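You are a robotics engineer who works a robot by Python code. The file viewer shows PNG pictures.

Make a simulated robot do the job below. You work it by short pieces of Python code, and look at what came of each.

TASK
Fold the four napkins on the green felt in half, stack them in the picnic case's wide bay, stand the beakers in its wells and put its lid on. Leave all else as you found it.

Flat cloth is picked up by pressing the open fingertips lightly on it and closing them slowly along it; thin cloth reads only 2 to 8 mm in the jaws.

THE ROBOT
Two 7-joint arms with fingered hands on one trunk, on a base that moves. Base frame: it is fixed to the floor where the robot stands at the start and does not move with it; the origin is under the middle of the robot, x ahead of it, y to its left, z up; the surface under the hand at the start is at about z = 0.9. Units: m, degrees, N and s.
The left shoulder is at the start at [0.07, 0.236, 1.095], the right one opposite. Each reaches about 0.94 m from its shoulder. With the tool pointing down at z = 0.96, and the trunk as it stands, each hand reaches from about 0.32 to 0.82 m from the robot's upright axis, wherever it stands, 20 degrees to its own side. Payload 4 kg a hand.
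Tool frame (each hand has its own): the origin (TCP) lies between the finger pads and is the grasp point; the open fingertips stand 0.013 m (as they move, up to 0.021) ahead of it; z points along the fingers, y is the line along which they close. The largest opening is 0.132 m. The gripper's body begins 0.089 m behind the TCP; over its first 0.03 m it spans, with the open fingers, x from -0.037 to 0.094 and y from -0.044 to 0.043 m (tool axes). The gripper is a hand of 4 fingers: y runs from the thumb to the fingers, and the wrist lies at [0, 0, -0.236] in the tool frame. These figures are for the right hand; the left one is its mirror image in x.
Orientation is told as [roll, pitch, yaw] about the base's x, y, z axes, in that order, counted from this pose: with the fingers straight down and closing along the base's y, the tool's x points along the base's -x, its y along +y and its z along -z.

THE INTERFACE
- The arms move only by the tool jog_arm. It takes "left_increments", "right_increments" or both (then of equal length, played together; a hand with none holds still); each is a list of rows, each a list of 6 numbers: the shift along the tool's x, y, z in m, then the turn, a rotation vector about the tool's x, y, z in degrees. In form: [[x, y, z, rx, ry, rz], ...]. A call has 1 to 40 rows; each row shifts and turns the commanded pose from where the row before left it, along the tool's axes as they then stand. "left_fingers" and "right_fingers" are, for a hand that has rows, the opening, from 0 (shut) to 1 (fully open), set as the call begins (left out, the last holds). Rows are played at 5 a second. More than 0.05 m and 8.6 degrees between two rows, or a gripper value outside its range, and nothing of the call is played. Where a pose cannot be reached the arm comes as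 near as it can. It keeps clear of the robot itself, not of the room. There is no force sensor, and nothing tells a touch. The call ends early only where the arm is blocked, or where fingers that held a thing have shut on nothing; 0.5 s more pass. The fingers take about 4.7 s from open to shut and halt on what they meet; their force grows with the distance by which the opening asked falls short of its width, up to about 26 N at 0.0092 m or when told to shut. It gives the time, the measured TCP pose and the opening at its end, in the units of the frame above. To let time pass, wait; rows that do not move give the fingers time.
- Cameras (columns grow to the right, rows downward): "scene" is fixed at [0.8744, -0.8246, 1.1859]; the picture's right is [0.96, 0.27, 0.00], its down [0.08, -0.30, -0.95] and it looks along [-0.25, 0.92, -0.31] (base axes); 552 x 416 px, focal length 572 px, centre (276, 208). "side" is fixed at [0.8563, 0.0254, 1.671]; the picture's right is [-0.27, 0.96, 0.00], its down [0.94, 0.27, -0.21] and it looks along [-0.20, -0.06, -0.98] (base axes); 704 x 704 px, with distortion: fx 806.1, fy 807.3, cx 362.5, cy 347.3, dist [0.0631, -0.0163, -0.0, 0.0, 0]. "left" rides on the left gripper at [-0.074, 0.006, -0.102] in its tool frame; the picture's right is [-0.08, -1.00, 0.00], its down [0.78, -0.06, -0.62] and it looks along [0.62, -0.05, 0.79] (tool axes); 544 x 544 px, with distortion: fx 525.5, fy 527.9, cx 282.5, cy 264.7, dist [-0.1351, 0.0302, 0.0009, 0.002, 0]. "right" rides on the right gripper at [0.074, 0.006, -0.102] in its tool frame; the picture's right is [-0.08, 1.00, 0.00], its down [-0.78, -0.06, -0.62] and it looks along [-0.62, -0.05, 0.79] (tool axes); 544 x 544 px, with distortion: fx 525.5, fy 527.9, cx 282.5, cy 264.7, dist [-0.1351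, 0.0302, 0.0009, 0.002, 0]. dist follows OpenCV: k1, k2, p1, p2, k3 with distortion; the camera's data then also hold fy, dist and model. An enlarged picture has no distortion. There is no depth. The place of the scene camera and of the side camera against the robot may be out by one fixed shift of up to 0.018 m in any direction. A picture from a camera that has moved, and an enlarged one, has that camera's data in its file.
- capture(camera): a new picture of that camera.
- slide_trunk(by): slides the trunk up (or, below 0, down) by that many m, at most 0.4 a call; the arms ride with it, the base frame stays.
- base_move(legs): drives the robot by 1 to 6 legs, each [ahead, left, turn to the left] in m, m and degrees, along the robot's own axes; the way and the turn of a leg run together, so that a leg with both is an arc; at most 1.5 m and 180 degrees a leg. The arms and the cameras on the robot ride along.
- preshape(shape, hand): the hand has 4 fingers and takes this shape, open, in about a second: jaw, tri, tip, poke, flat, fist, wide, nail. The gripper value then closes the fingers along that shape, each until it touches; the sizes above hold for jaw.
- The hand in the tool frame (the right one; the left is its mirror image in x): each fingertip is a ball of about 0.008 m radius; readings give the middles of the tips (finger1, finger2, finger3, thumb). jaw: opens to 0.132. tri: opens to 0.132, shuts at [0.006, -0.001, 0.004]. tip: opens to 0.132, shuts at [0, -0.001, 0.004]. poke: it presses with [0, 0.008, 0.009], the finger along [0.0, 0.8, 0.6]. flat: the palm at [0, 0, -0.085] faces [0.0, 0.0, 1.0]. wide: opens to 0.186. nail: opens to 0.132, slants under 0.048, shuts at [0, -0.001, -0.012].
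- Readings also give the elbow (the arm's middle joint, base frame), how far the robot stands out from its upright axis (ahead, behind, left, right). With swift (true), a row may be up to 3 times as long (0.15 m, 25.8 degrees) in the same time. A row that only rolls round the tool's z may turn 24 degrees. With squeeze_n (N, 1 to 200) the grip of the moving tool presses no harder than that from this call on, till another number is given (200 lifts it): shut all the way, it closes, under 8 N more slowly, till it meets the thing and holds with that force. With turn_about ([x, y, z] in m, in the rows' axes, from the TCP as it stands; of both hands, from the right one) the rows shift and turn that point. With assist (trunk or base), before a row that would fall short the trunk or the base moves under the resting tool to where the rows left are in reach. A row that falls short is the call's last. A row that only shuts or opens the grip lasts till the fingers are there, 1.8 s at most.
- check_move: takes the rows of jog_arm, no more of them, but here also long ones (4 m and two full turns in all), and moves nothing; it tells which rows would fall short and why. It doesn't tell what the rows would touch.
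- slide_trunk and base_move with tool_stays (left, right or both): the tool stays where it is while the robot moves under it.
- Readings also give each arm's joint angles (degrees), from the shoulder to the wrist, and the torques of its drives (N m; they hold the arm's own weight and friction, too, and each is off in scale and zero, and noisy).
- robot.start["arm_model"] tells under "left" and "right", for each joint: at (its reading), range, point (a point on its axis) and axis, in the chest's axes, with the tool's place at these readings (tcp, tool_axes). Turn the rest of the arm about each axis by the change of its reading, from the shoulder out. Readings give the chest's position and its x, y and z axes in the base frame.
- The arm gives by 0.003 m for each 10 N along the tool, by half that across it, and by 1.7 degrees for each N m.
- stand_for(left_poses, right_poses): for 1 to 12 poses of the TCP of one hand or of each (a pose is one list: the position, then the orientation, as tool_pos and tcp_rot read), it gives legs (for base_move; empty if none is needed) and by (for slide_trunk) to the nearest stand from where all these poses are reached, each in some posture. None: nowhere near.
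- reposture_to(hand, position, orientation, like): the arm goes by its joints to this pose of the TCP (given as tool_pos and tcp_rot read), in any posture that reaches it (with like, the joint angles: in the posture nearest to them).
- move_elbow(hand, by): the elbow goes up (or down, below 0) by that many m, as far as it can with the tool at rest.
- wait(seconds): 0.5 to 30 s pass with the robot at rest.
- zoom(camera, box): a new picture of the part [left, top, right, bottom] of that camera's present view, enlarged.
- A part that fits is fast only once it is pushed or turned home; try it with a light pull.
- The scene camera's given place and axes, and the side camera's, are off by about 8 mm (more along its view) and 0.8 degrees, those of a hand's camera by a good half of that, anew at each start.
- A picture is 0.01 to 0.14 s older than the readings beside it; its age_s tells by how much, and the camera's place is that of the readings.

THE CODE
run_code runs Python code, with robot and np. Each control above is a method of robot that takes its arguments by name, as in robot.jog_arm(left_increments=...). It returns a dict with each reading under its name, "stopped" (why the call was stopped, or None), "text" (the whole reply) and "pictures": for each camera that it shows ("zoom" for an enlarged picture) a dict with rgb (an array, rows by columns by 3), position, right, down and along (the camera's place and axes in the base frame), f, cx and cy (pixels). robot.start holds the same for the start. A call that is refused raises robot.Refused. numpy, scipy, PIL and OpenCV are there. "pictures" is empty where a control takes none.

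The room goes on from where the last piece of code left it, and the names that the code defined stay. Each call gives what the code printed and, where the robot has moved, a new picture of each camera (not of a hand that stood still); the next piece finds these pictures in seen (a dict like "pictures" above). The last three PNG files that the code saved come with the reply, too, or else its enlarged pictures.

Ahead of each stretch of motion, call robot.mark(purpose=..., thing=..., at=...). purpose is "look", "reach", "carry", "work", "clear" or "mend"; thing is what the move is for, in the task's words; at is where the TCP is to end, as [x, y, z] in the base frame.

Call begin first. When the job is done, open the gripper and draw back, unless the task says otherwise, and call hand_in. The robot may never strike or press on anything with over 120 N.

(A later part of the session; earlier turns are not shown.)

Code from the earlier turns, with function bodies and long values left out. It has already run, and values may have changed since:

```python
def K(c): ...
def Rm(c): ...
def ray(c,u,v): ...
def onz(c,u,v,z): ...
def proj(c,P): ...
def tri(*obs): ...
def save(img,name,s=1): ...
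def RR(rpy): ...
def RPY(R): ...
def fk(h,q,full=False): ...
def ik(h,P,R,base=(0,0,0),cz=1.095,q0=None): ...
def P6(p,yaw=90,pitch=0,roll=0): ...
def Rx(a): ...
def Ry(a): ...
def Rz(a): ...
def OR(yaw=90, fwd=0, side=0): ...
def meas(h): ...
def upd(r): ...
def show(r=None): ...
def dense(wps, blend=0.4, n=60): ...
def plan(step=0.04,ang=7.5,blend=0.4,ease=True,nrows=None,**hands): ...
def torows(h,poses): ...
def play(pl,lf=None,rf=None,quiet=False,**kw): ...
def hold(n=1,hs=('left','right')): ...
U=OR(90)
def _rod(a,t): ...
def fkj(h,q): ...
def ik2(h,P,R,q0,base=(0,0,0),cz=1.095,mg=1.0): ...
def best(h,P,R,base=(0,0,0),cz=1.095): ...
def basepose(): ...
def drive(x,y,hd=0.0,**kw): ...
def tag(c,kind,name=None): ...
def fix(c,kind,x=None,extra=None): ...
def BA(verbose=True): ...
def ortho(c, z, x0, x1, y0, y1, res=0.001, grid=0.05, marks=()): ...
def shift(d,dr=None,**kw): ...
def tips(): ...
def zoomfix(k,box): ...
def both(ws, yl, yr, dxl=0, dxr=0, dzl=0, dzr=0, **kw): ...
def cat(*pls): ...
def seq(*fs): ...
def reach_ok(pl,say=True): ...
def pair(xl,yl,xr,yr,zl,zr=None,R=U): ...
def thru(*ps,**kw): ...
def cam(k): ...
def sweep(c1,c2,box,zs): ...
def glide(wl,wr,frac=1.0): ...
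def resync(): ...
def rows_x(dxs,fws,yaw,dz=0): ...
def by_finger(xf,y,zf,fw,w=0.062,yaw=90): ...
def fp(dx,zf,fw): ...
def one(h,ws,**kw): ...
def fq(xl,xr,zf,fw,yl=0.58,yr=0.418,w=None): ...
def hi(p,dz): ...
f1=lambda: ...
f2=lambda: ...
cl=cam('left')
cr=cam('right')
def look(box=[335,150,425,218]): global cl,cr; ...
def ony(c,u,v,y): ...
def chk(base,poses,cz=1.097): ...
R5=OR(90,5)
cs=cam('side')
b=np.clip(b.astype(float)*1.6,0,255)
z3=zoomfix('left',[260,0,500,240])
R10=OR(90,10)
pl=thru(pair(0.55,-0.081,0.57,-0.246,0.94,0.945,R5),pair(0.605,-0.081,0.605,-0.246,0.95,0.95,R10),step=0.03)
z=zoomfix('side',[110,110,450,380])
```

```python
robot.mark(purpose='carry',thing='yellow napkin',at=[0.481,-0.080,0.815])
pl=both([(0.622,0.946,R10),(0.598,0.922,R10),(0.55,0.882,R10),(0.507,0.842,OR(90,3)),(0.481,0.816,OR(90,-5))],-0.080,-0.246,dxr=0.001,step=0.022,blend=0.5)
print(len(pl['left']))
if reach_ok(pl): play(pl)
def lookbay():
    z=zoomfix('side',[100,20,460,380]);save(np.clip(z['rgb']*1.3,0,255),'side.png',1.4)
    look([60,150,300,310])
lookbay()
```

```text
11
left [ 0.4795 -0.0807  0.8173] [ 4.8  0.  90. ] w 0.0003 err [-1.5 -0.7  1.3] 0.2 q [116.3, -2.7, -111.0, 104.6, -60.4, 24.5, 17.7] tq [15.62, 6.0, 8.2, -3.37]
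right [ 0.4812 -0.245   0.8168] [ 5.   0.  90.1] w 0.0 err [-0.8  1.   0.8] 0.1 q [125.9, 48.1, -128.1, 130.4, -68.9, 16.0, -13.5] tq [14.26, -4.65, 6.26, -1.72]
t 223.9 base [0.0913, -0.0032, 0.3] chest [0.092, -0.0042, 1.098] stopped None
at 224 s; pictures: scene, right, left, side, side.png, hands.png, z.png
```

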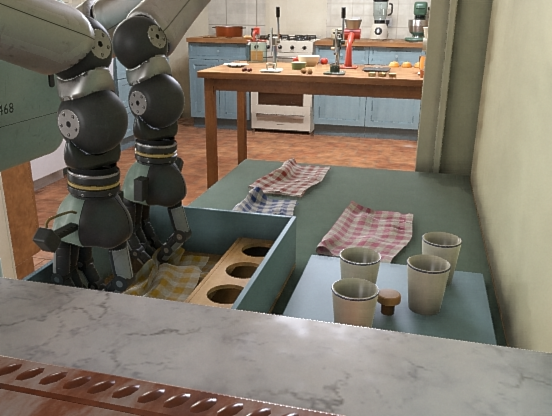

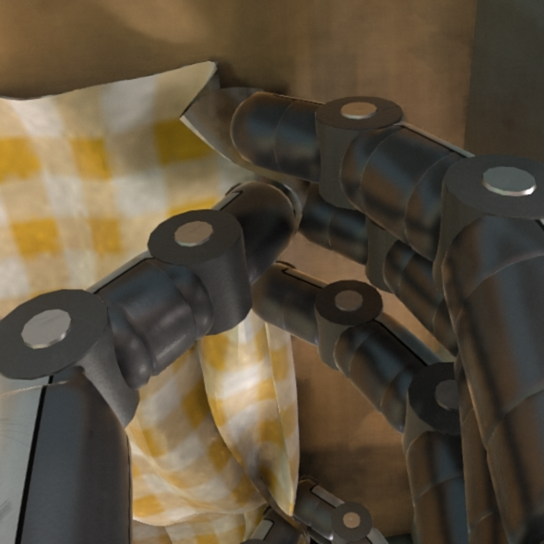

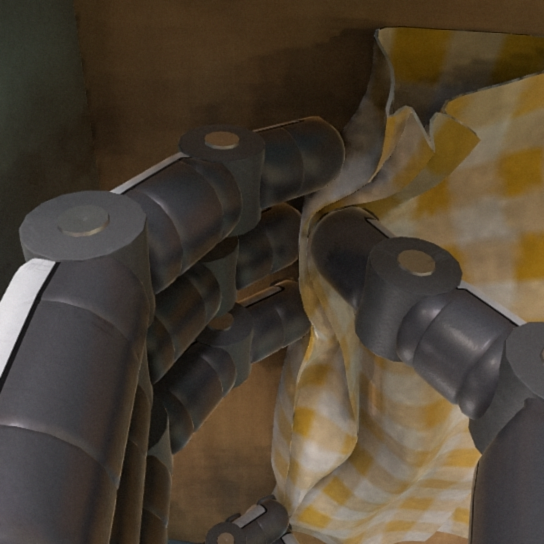

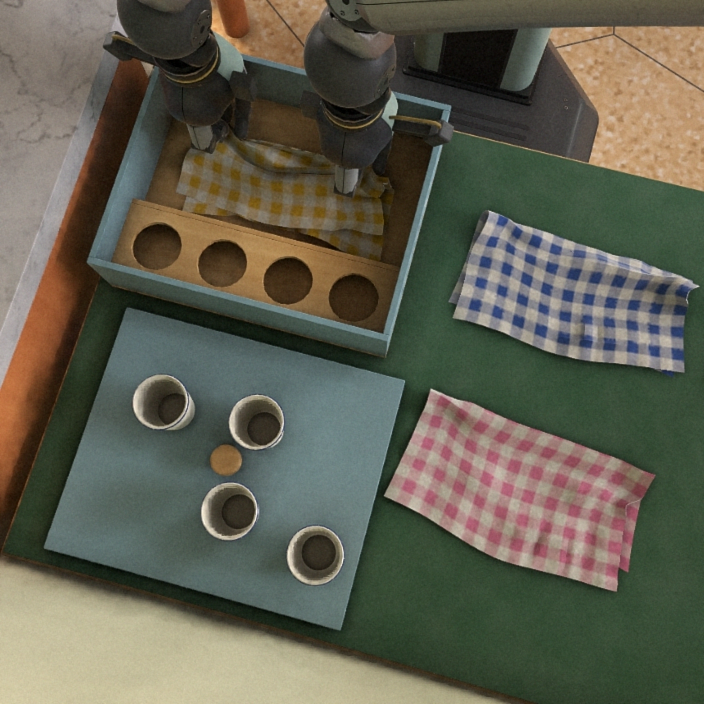

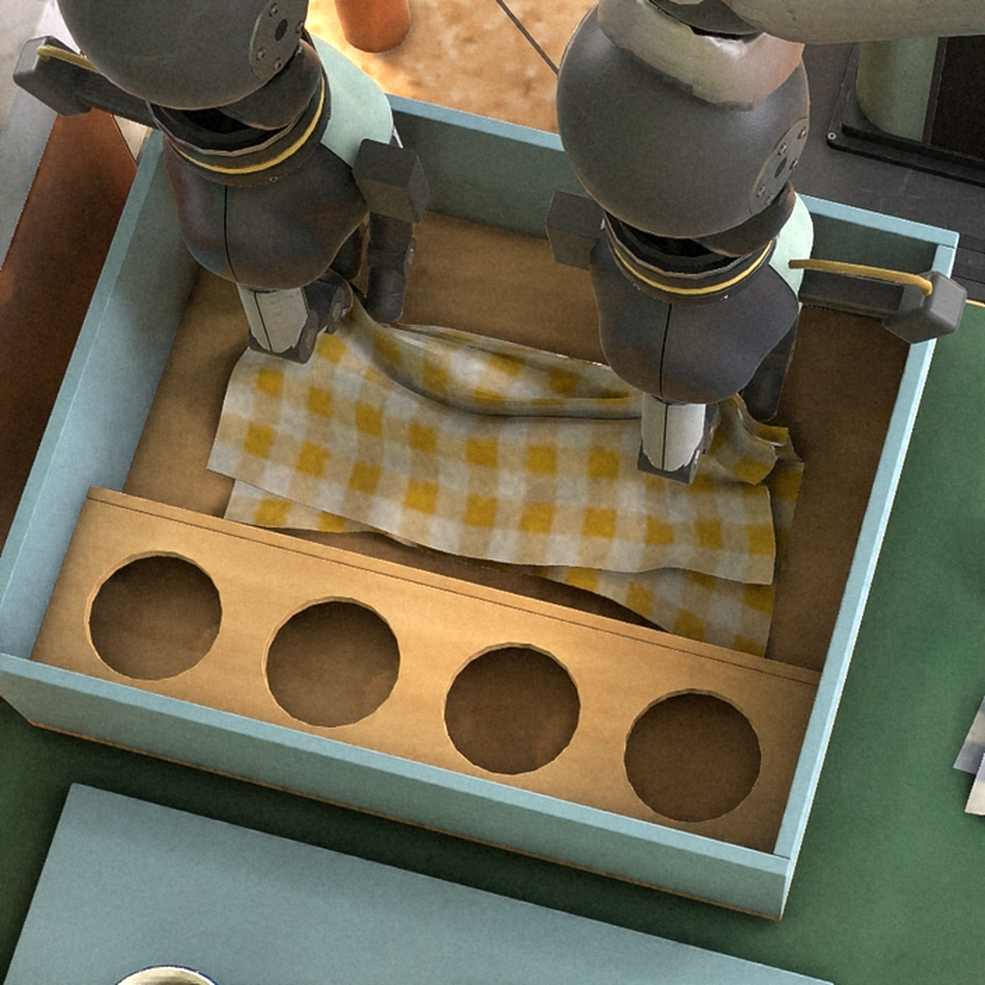

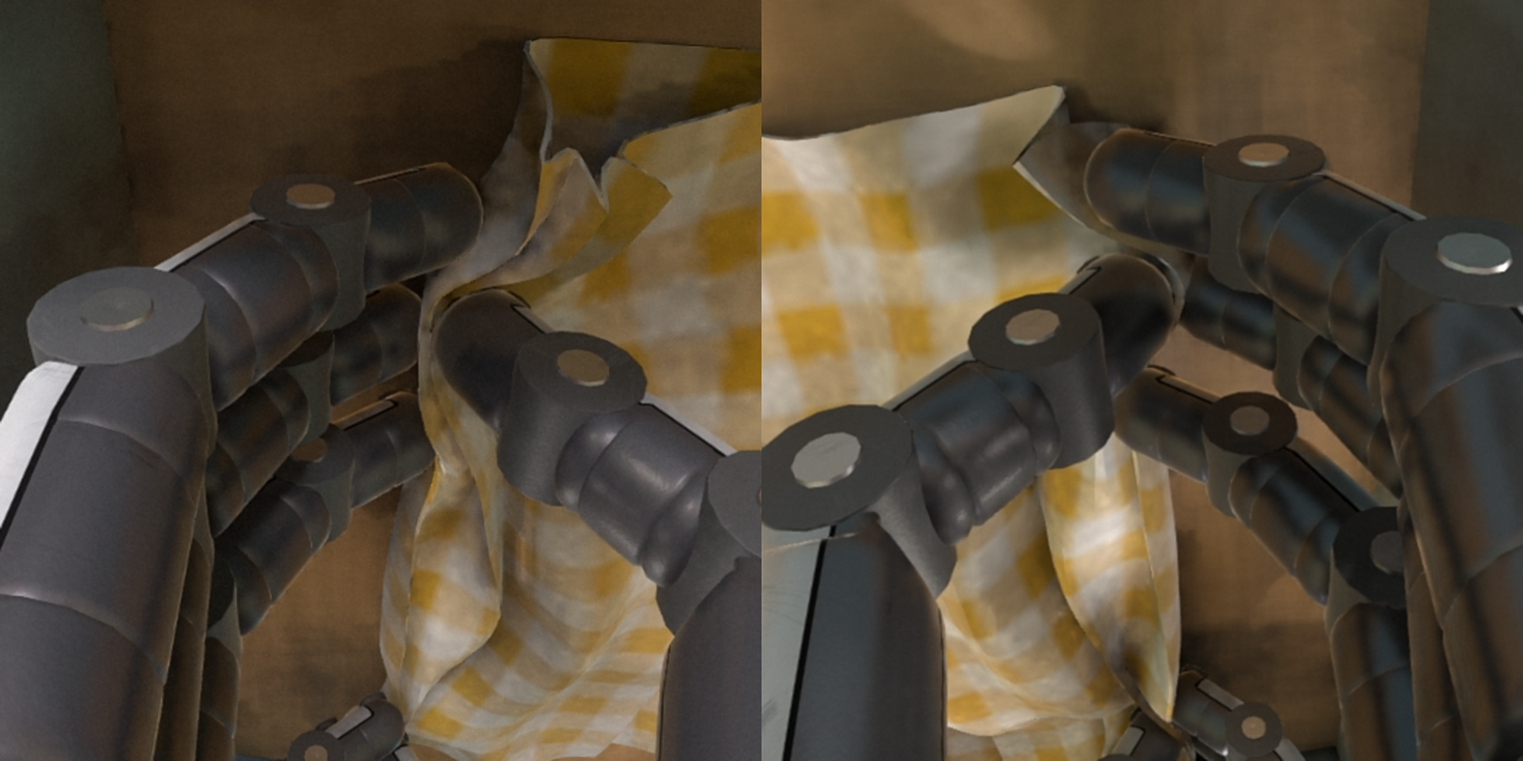

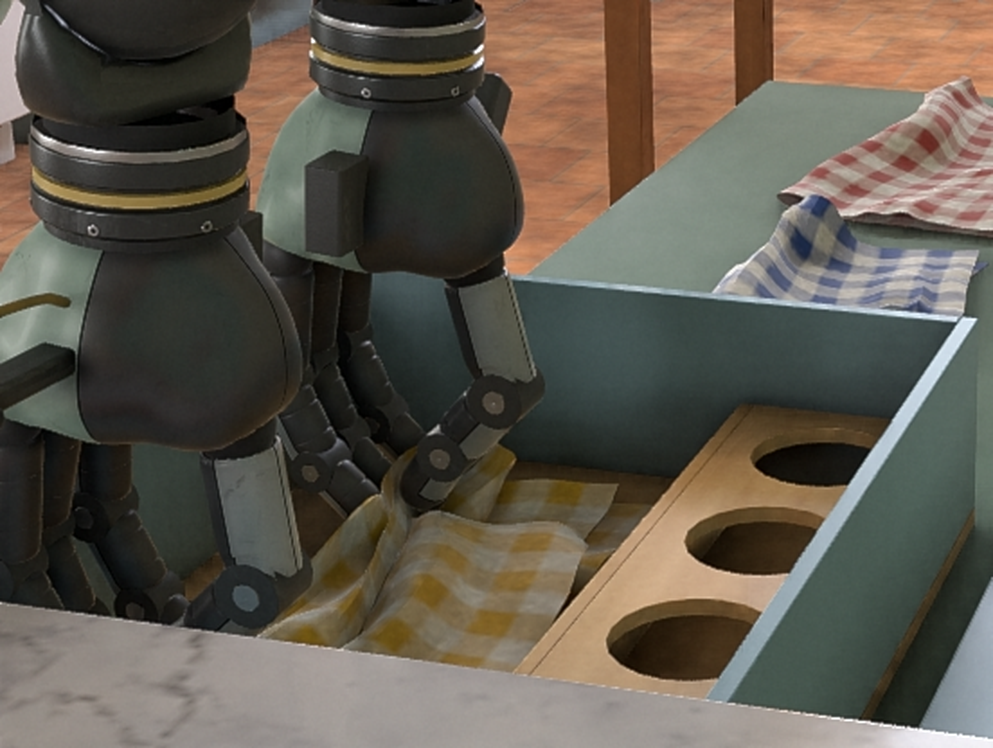

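```python
robot.mark(purpose='clear',thing='yellow napkin',at=[0.50,-0.075,0.88])
Rm8=OR(90,-8)
pl=seq(lambda:both([(0.481,0.812,Rm8)],-0.080,-0.246,dxr=0.001,nrows=6,ease=False),
       lambda:both([(0.474,0.83,OR(90,-12)),(0.474,0.85,OR(90,-10)),(0.495,0.885,U)],-0.080,-0.246,dxr=0.001,step=0.02))
if reach_ok(pl): play(pl,lf=0.016/0.132,rf=0.016/0.132)
lookbay()
```

```text
left [ 0.4945 -0.0795  0.8864] [ 0.   0.1 89.9] w 0.0175 err [-0.5  0.5  1.4] 0.1 q [124.7, -0.8, -107.0, 105.7, -63.3, 28.5, 17.8] tq [14.73, 6.16, 8.98, -4.97]
right [ 0.4957 -0.2443  0.8856] [ 0.3  0.  90. ] w 0.0155 err [-0.3  1.7  0.6] 0.3 q [135.2, 49.4, -124.3, 131.6, -73.1, 22.3, -13.0] tq [12.75, -6.55, 7.54, -2.99]
t 227.2 base [0.0913, -0.0032, 0.3] chest [0.0917, -0.0042, 1.0981] stopped None
at 227 s; pictures: scene, right, left, side, side.png, hands.png, z.png
```

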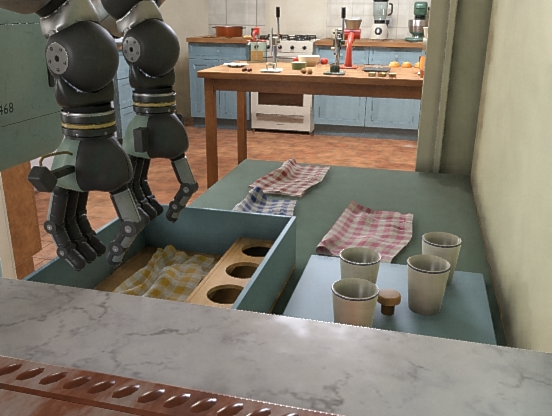

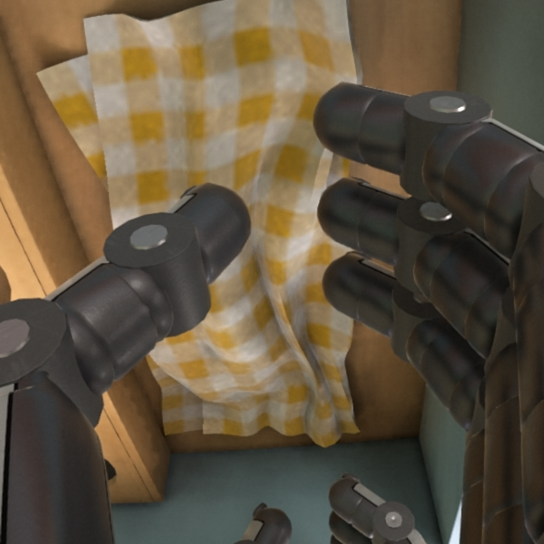

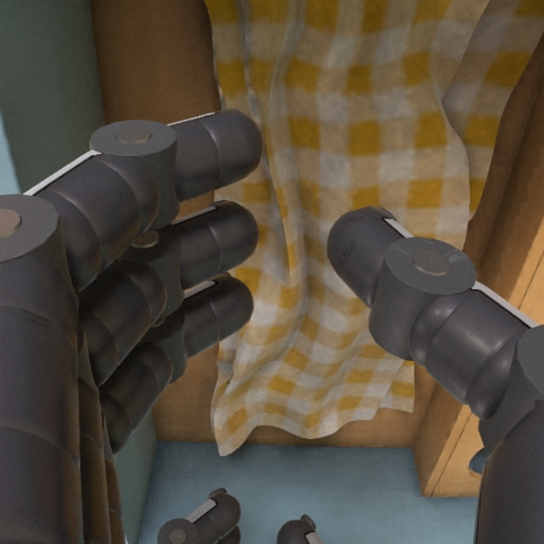

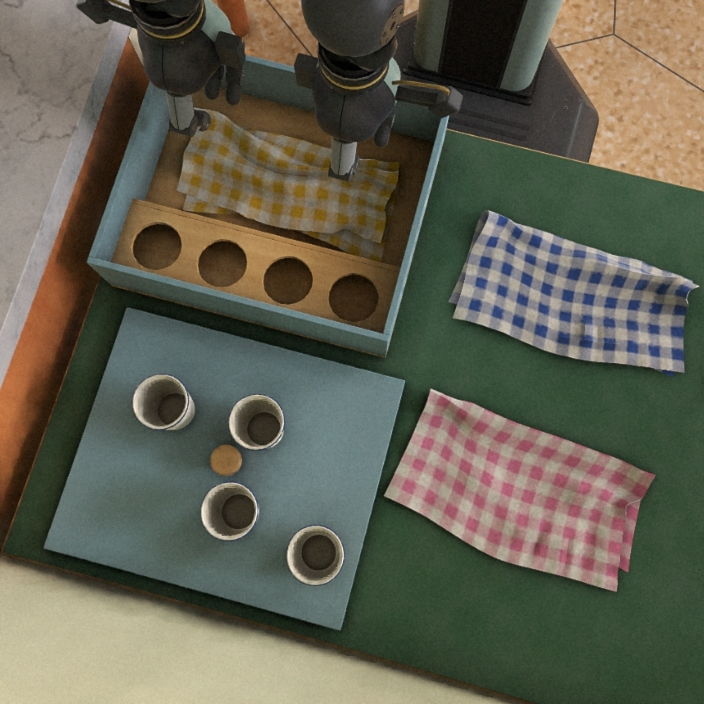

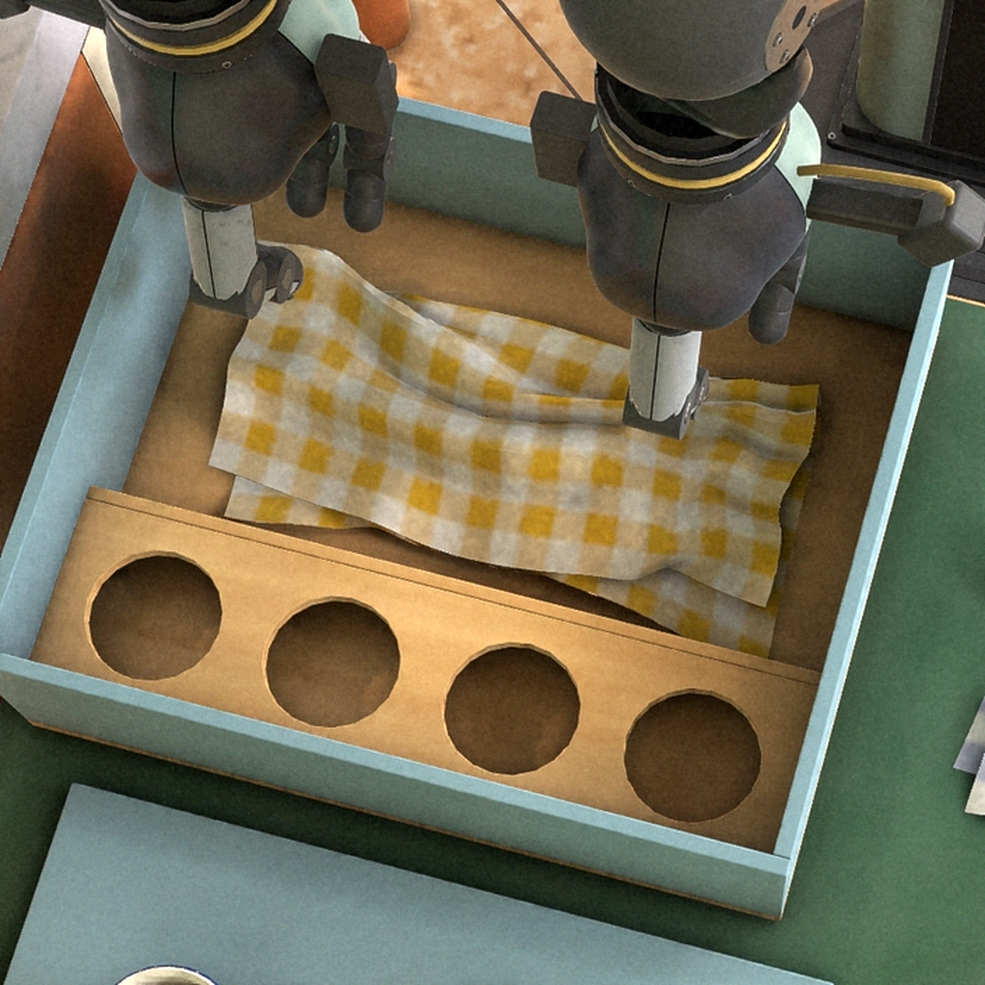

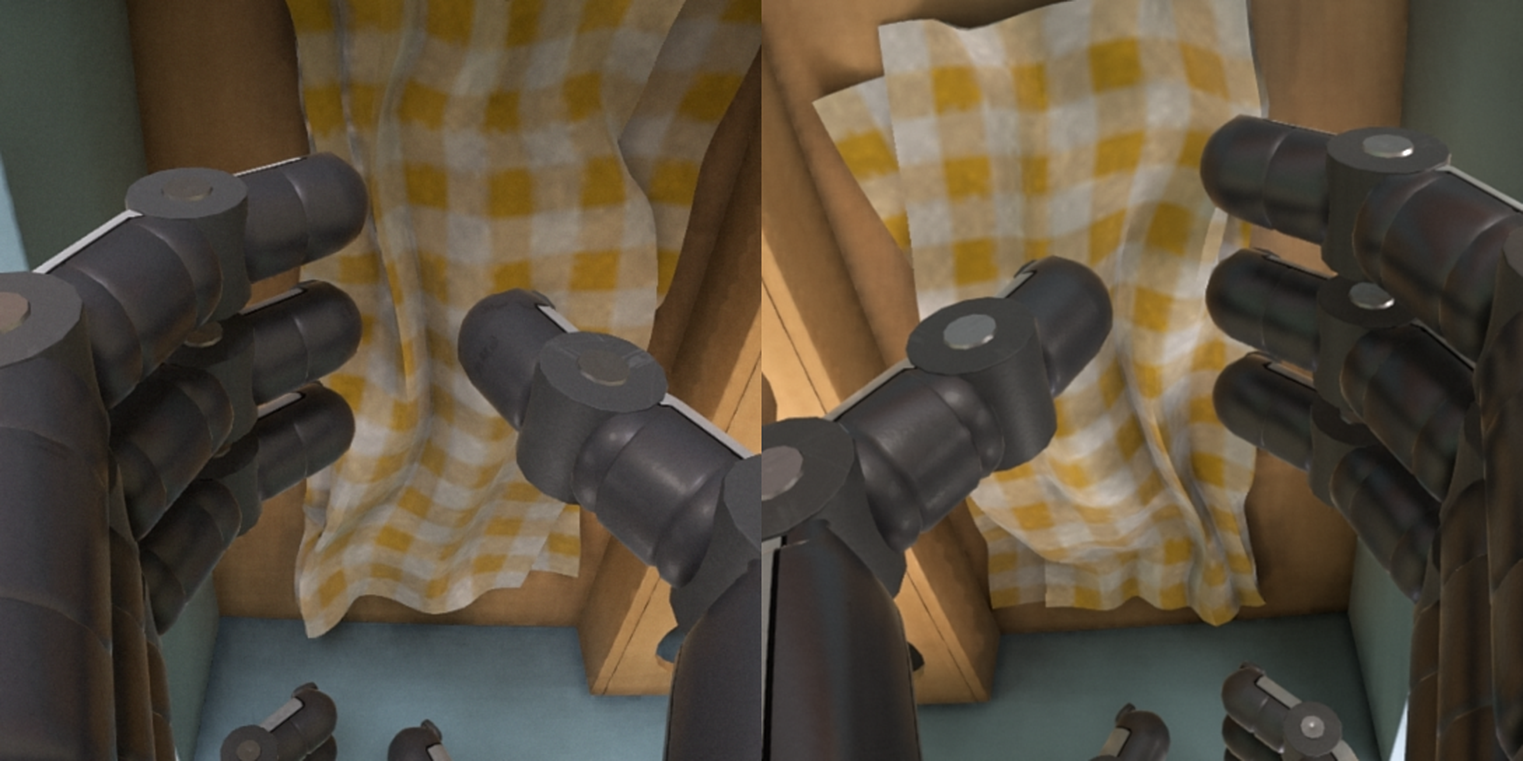

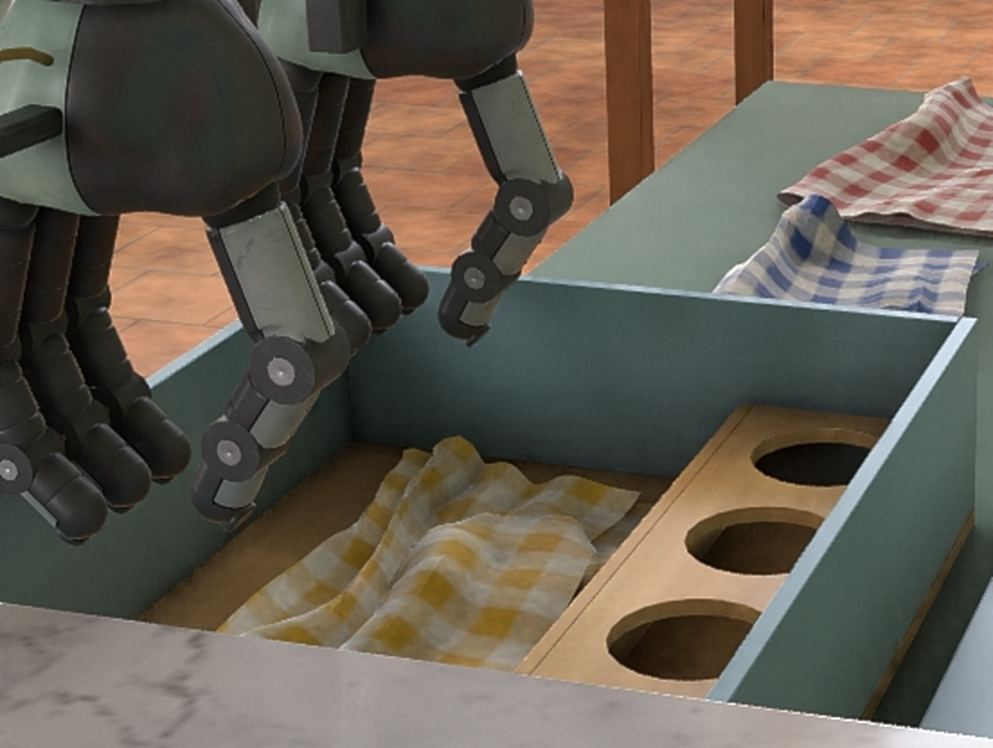

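```python
z=zoomfix('side',[100,20,460,380])
a=ortho(z,0.795,0.41,0.63,-0.32,0.0,res=0.0003,grid=0.02)
save(np.clip(a*1.3,0,255),'o1.png',1.2)
b=ortho(cr,0.795,0.41,0.63,-0.32,0.0,res=0.0003,grid=0.02)
save(np.clip(b*1.3,0,255),'o2.png',1.2)
print('floor corner', tri((cl,157,440),(cam('side'),184,81)), tri((cr,420,436),(cam('scene'),146,246)))
```

```text
floor corner (array([ 0.4261, -0.315 ,  0.7885]), [0.0011, 0.0011]) (array([ 0.4216, -0.012 ,  0.7936]), [0.0015, 0.0015])
at 227 s; pictures: o1.png, o2.png
```

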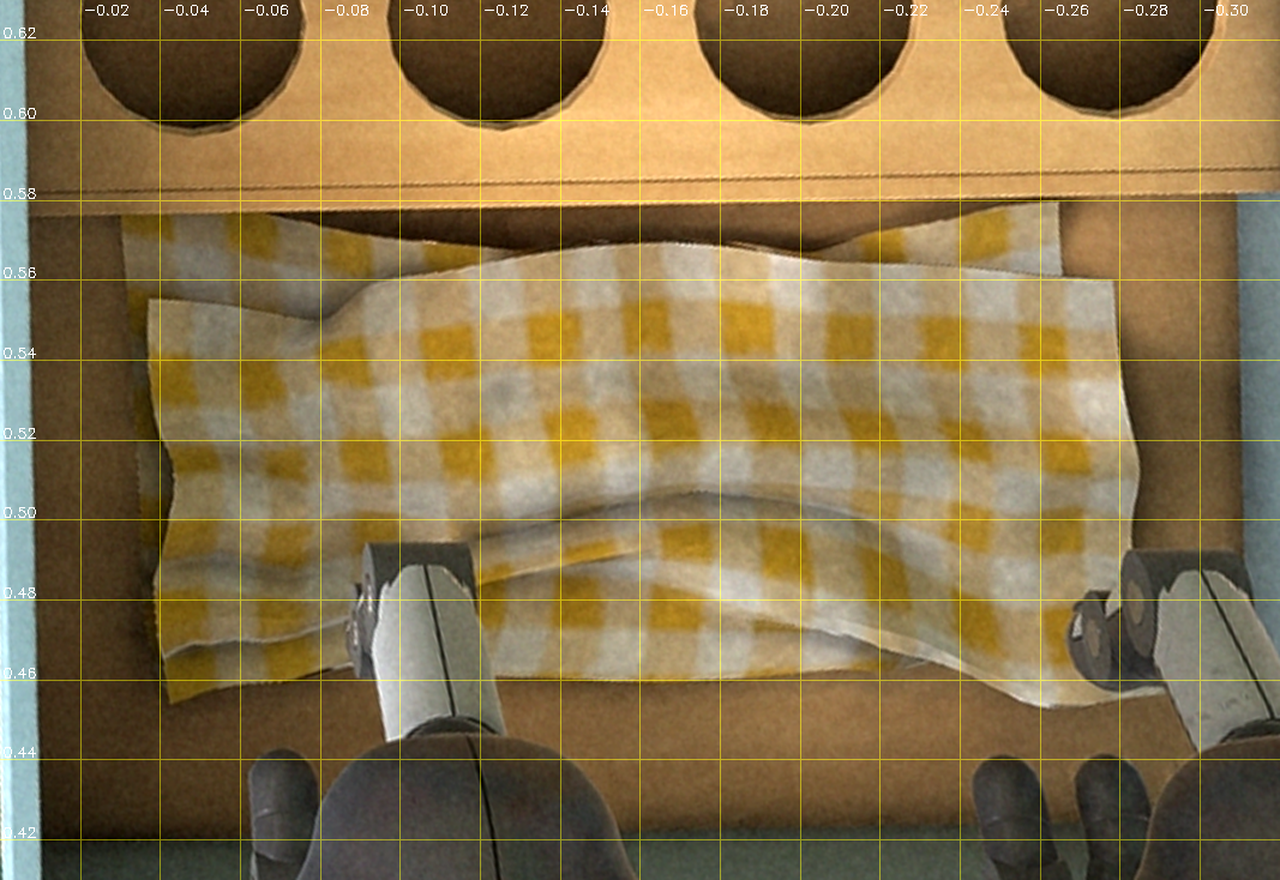

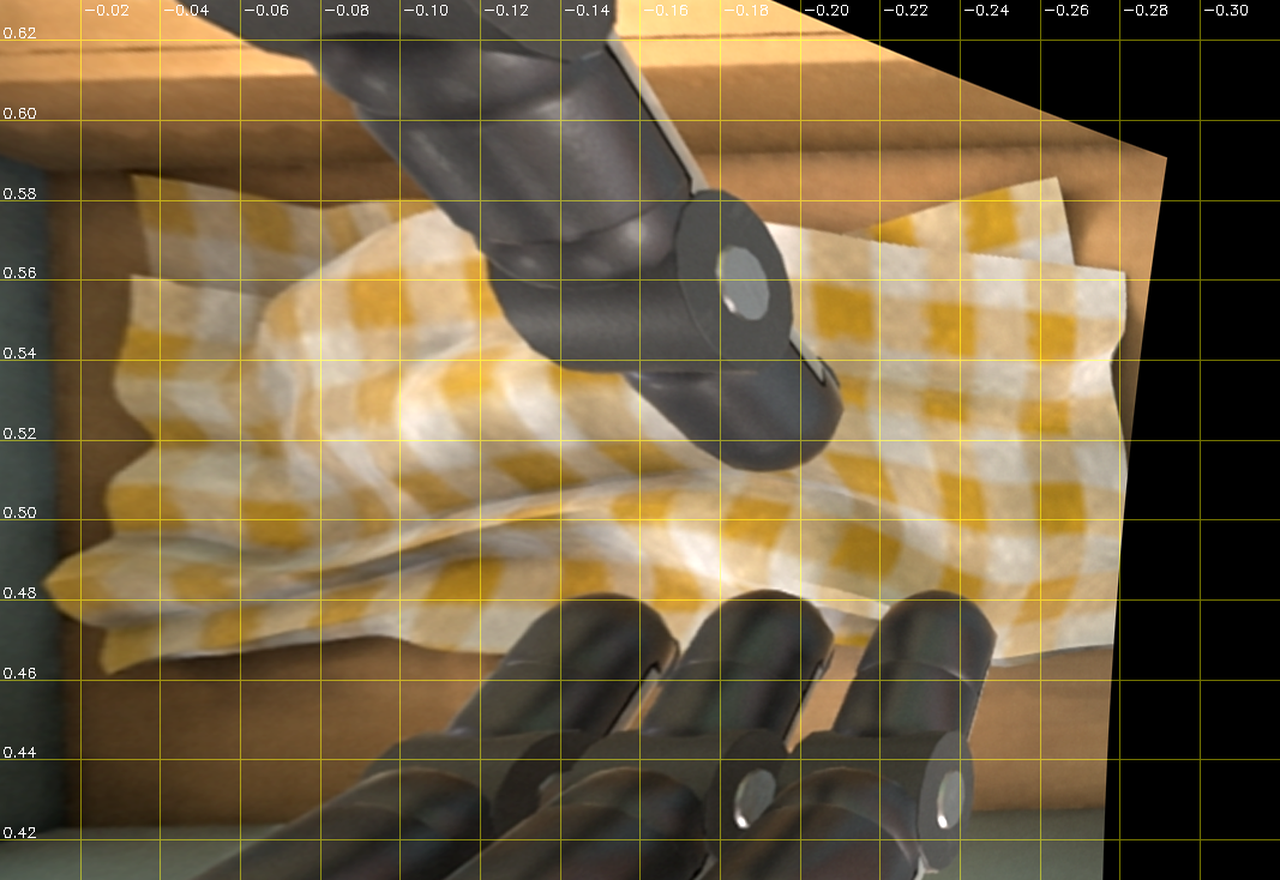

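```python
robot.mark(purpose='work',thing='yellow napkin',at=[0.555,-0.063,0.806])
def fp(xl,xr,z,fw=10,w=0.013,yl=-0.063,yr=-0.247): return dict(left=by_finger(xl,yl,z,fw,w),right=by_finger(xr,yr,z,fw,w))
pl=seq(lambda:thru(fp(0.518,0.522,0.83),step=0.03),lambda:thru(fp(0.519,0.523,0.7985),nrows=4))
if reach_ok(pl): play(pl,lf=0.013/0.132,rf=0.013/0.132)
tips()
lookbay()
```

```text
left [ 0.5318 -0.0624  0.8077] [-10.    0.2  89.9] w 0.0135 err [-1.1  0.6  1.7] 0.2 q [119.1, -2.7, -115.5, 108.8, -59.0, 9.8, 19.7] tq [13.92, 5.5, 8.01, -4.23]
right [ 0.5363 -0.245   0.8063] [-9.8 -0.1 90. ] w 0.0139 err [-0.6  2.   0.3] 0.2 q [121.9, 50.6, -125.5, 131.2, -67.4, -1.2, -13.7] tq [13.93, -5.37, 7.45, -1.39]
t 229.4 base [0.0913, -0.0032, 0.3] chest [0.0917, -0.0041, 1.0981] stopped None
left [[0.0138, 0.0044], [0.0143, 0.0041], [0.0138, 0.0049], [-0.0152, 0.0039]]
right [[0.0144, 0.0043], [0.0142, 0.0044], [0.0145, 0.0042], [-0.0163, 0.0041]]
at 230 s; pictures: scene, right, left, side, side.png, hands.png, z.png
```

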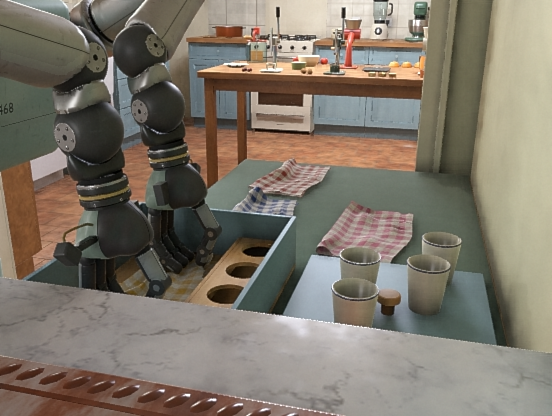

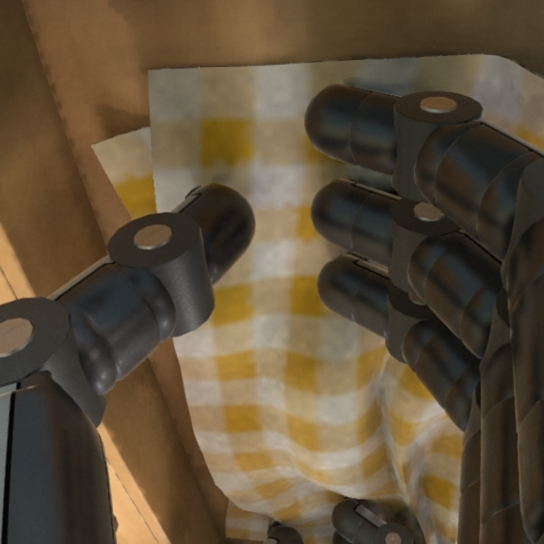

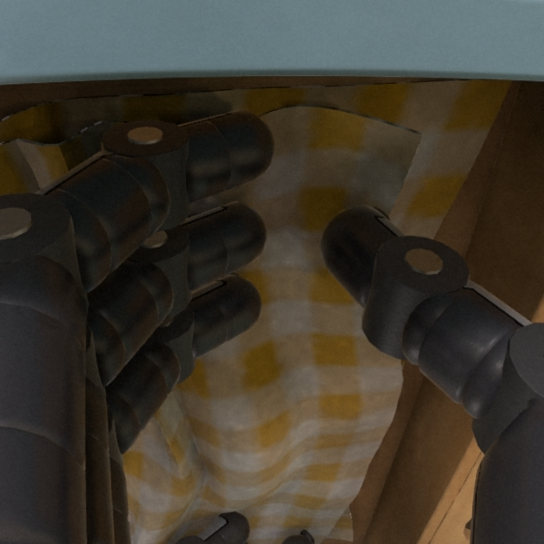

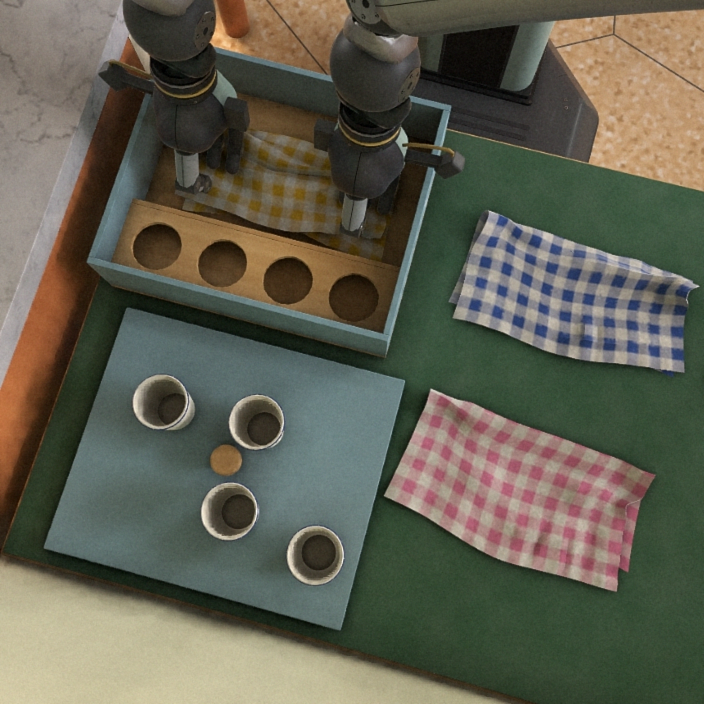

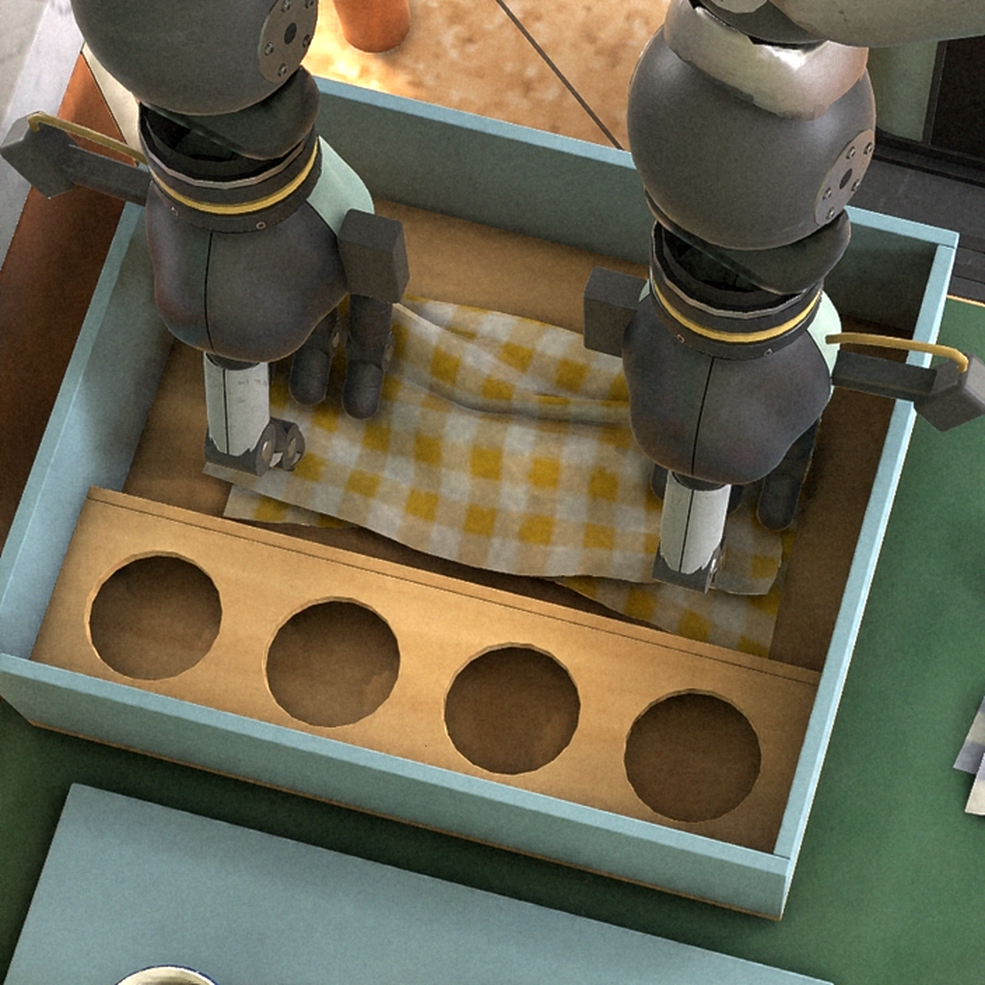

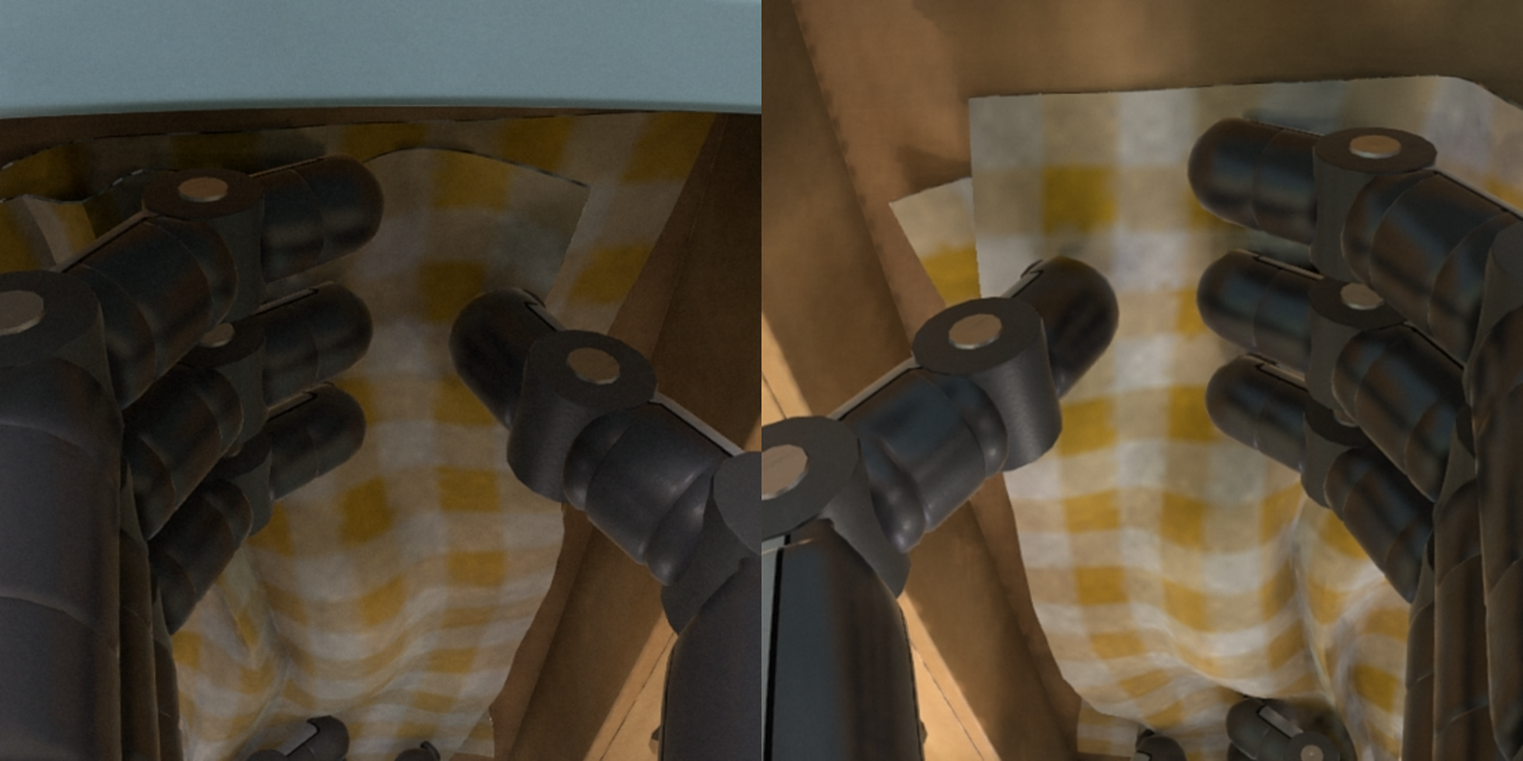

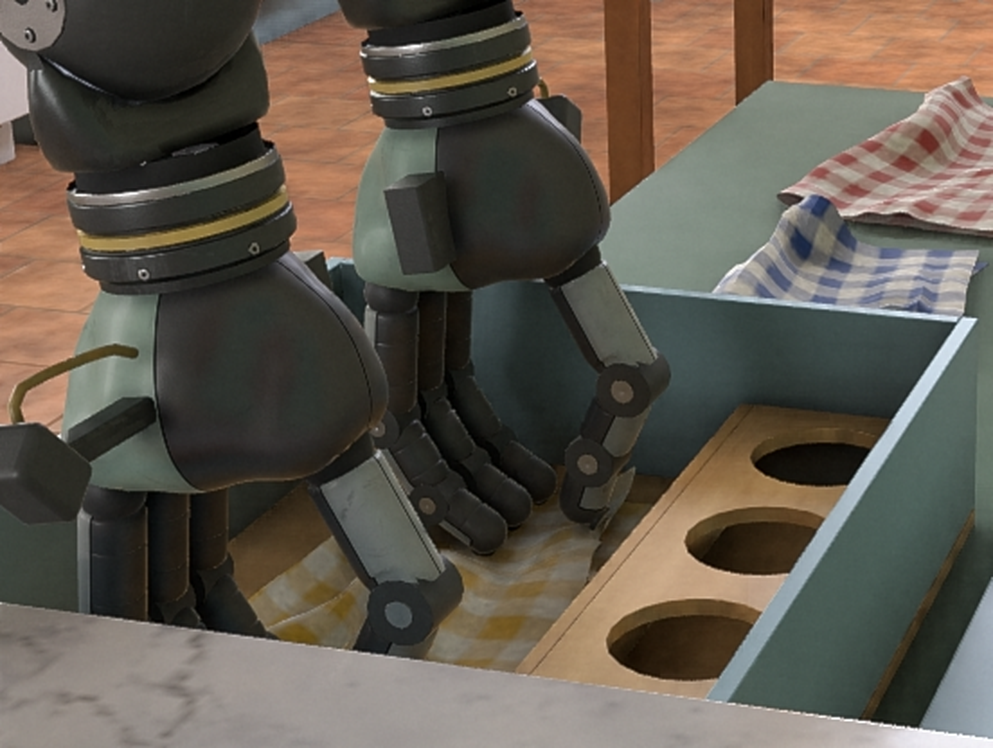

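```python
pl=seq(lambda:shift([0,0,-0.0018],[0,0,-0.0022],nrows=1),lambda:shift([0.020,0,0],[0.018,0,0],nrows=5,ease=False))
play(pl)
lookbay()
```

```text
left [ 0.5507 -0.0628  0.8076] [-9.8  0.1 90. ] w 0.0132 err [-2.2  0.2  3.4] 0.2 q [118.5, -2.7, -116.6, 105.2, -58.8, 11.0, 16.4] tq [14.41, 4.63, 6.9, -4.07]
right [ 0.5537 -0.2452  0.8065] [-9.8  0.1 90.1] w 0.0135 err [-1.2  1.8  2.7] 0.2 q [120.9, 49.2, -125.1, 127.5, -67.1, -0.4, -15.9] tq [13.33, -5.3, 6.81, -1.0]
t 231.4 base [0.0913, -0.0032, 0.3] chest [0.0908, -0.0039, 1.098] stopped None
at 231 s; pictures: scene, right, left, side, side.png, hands.png, z.png
```

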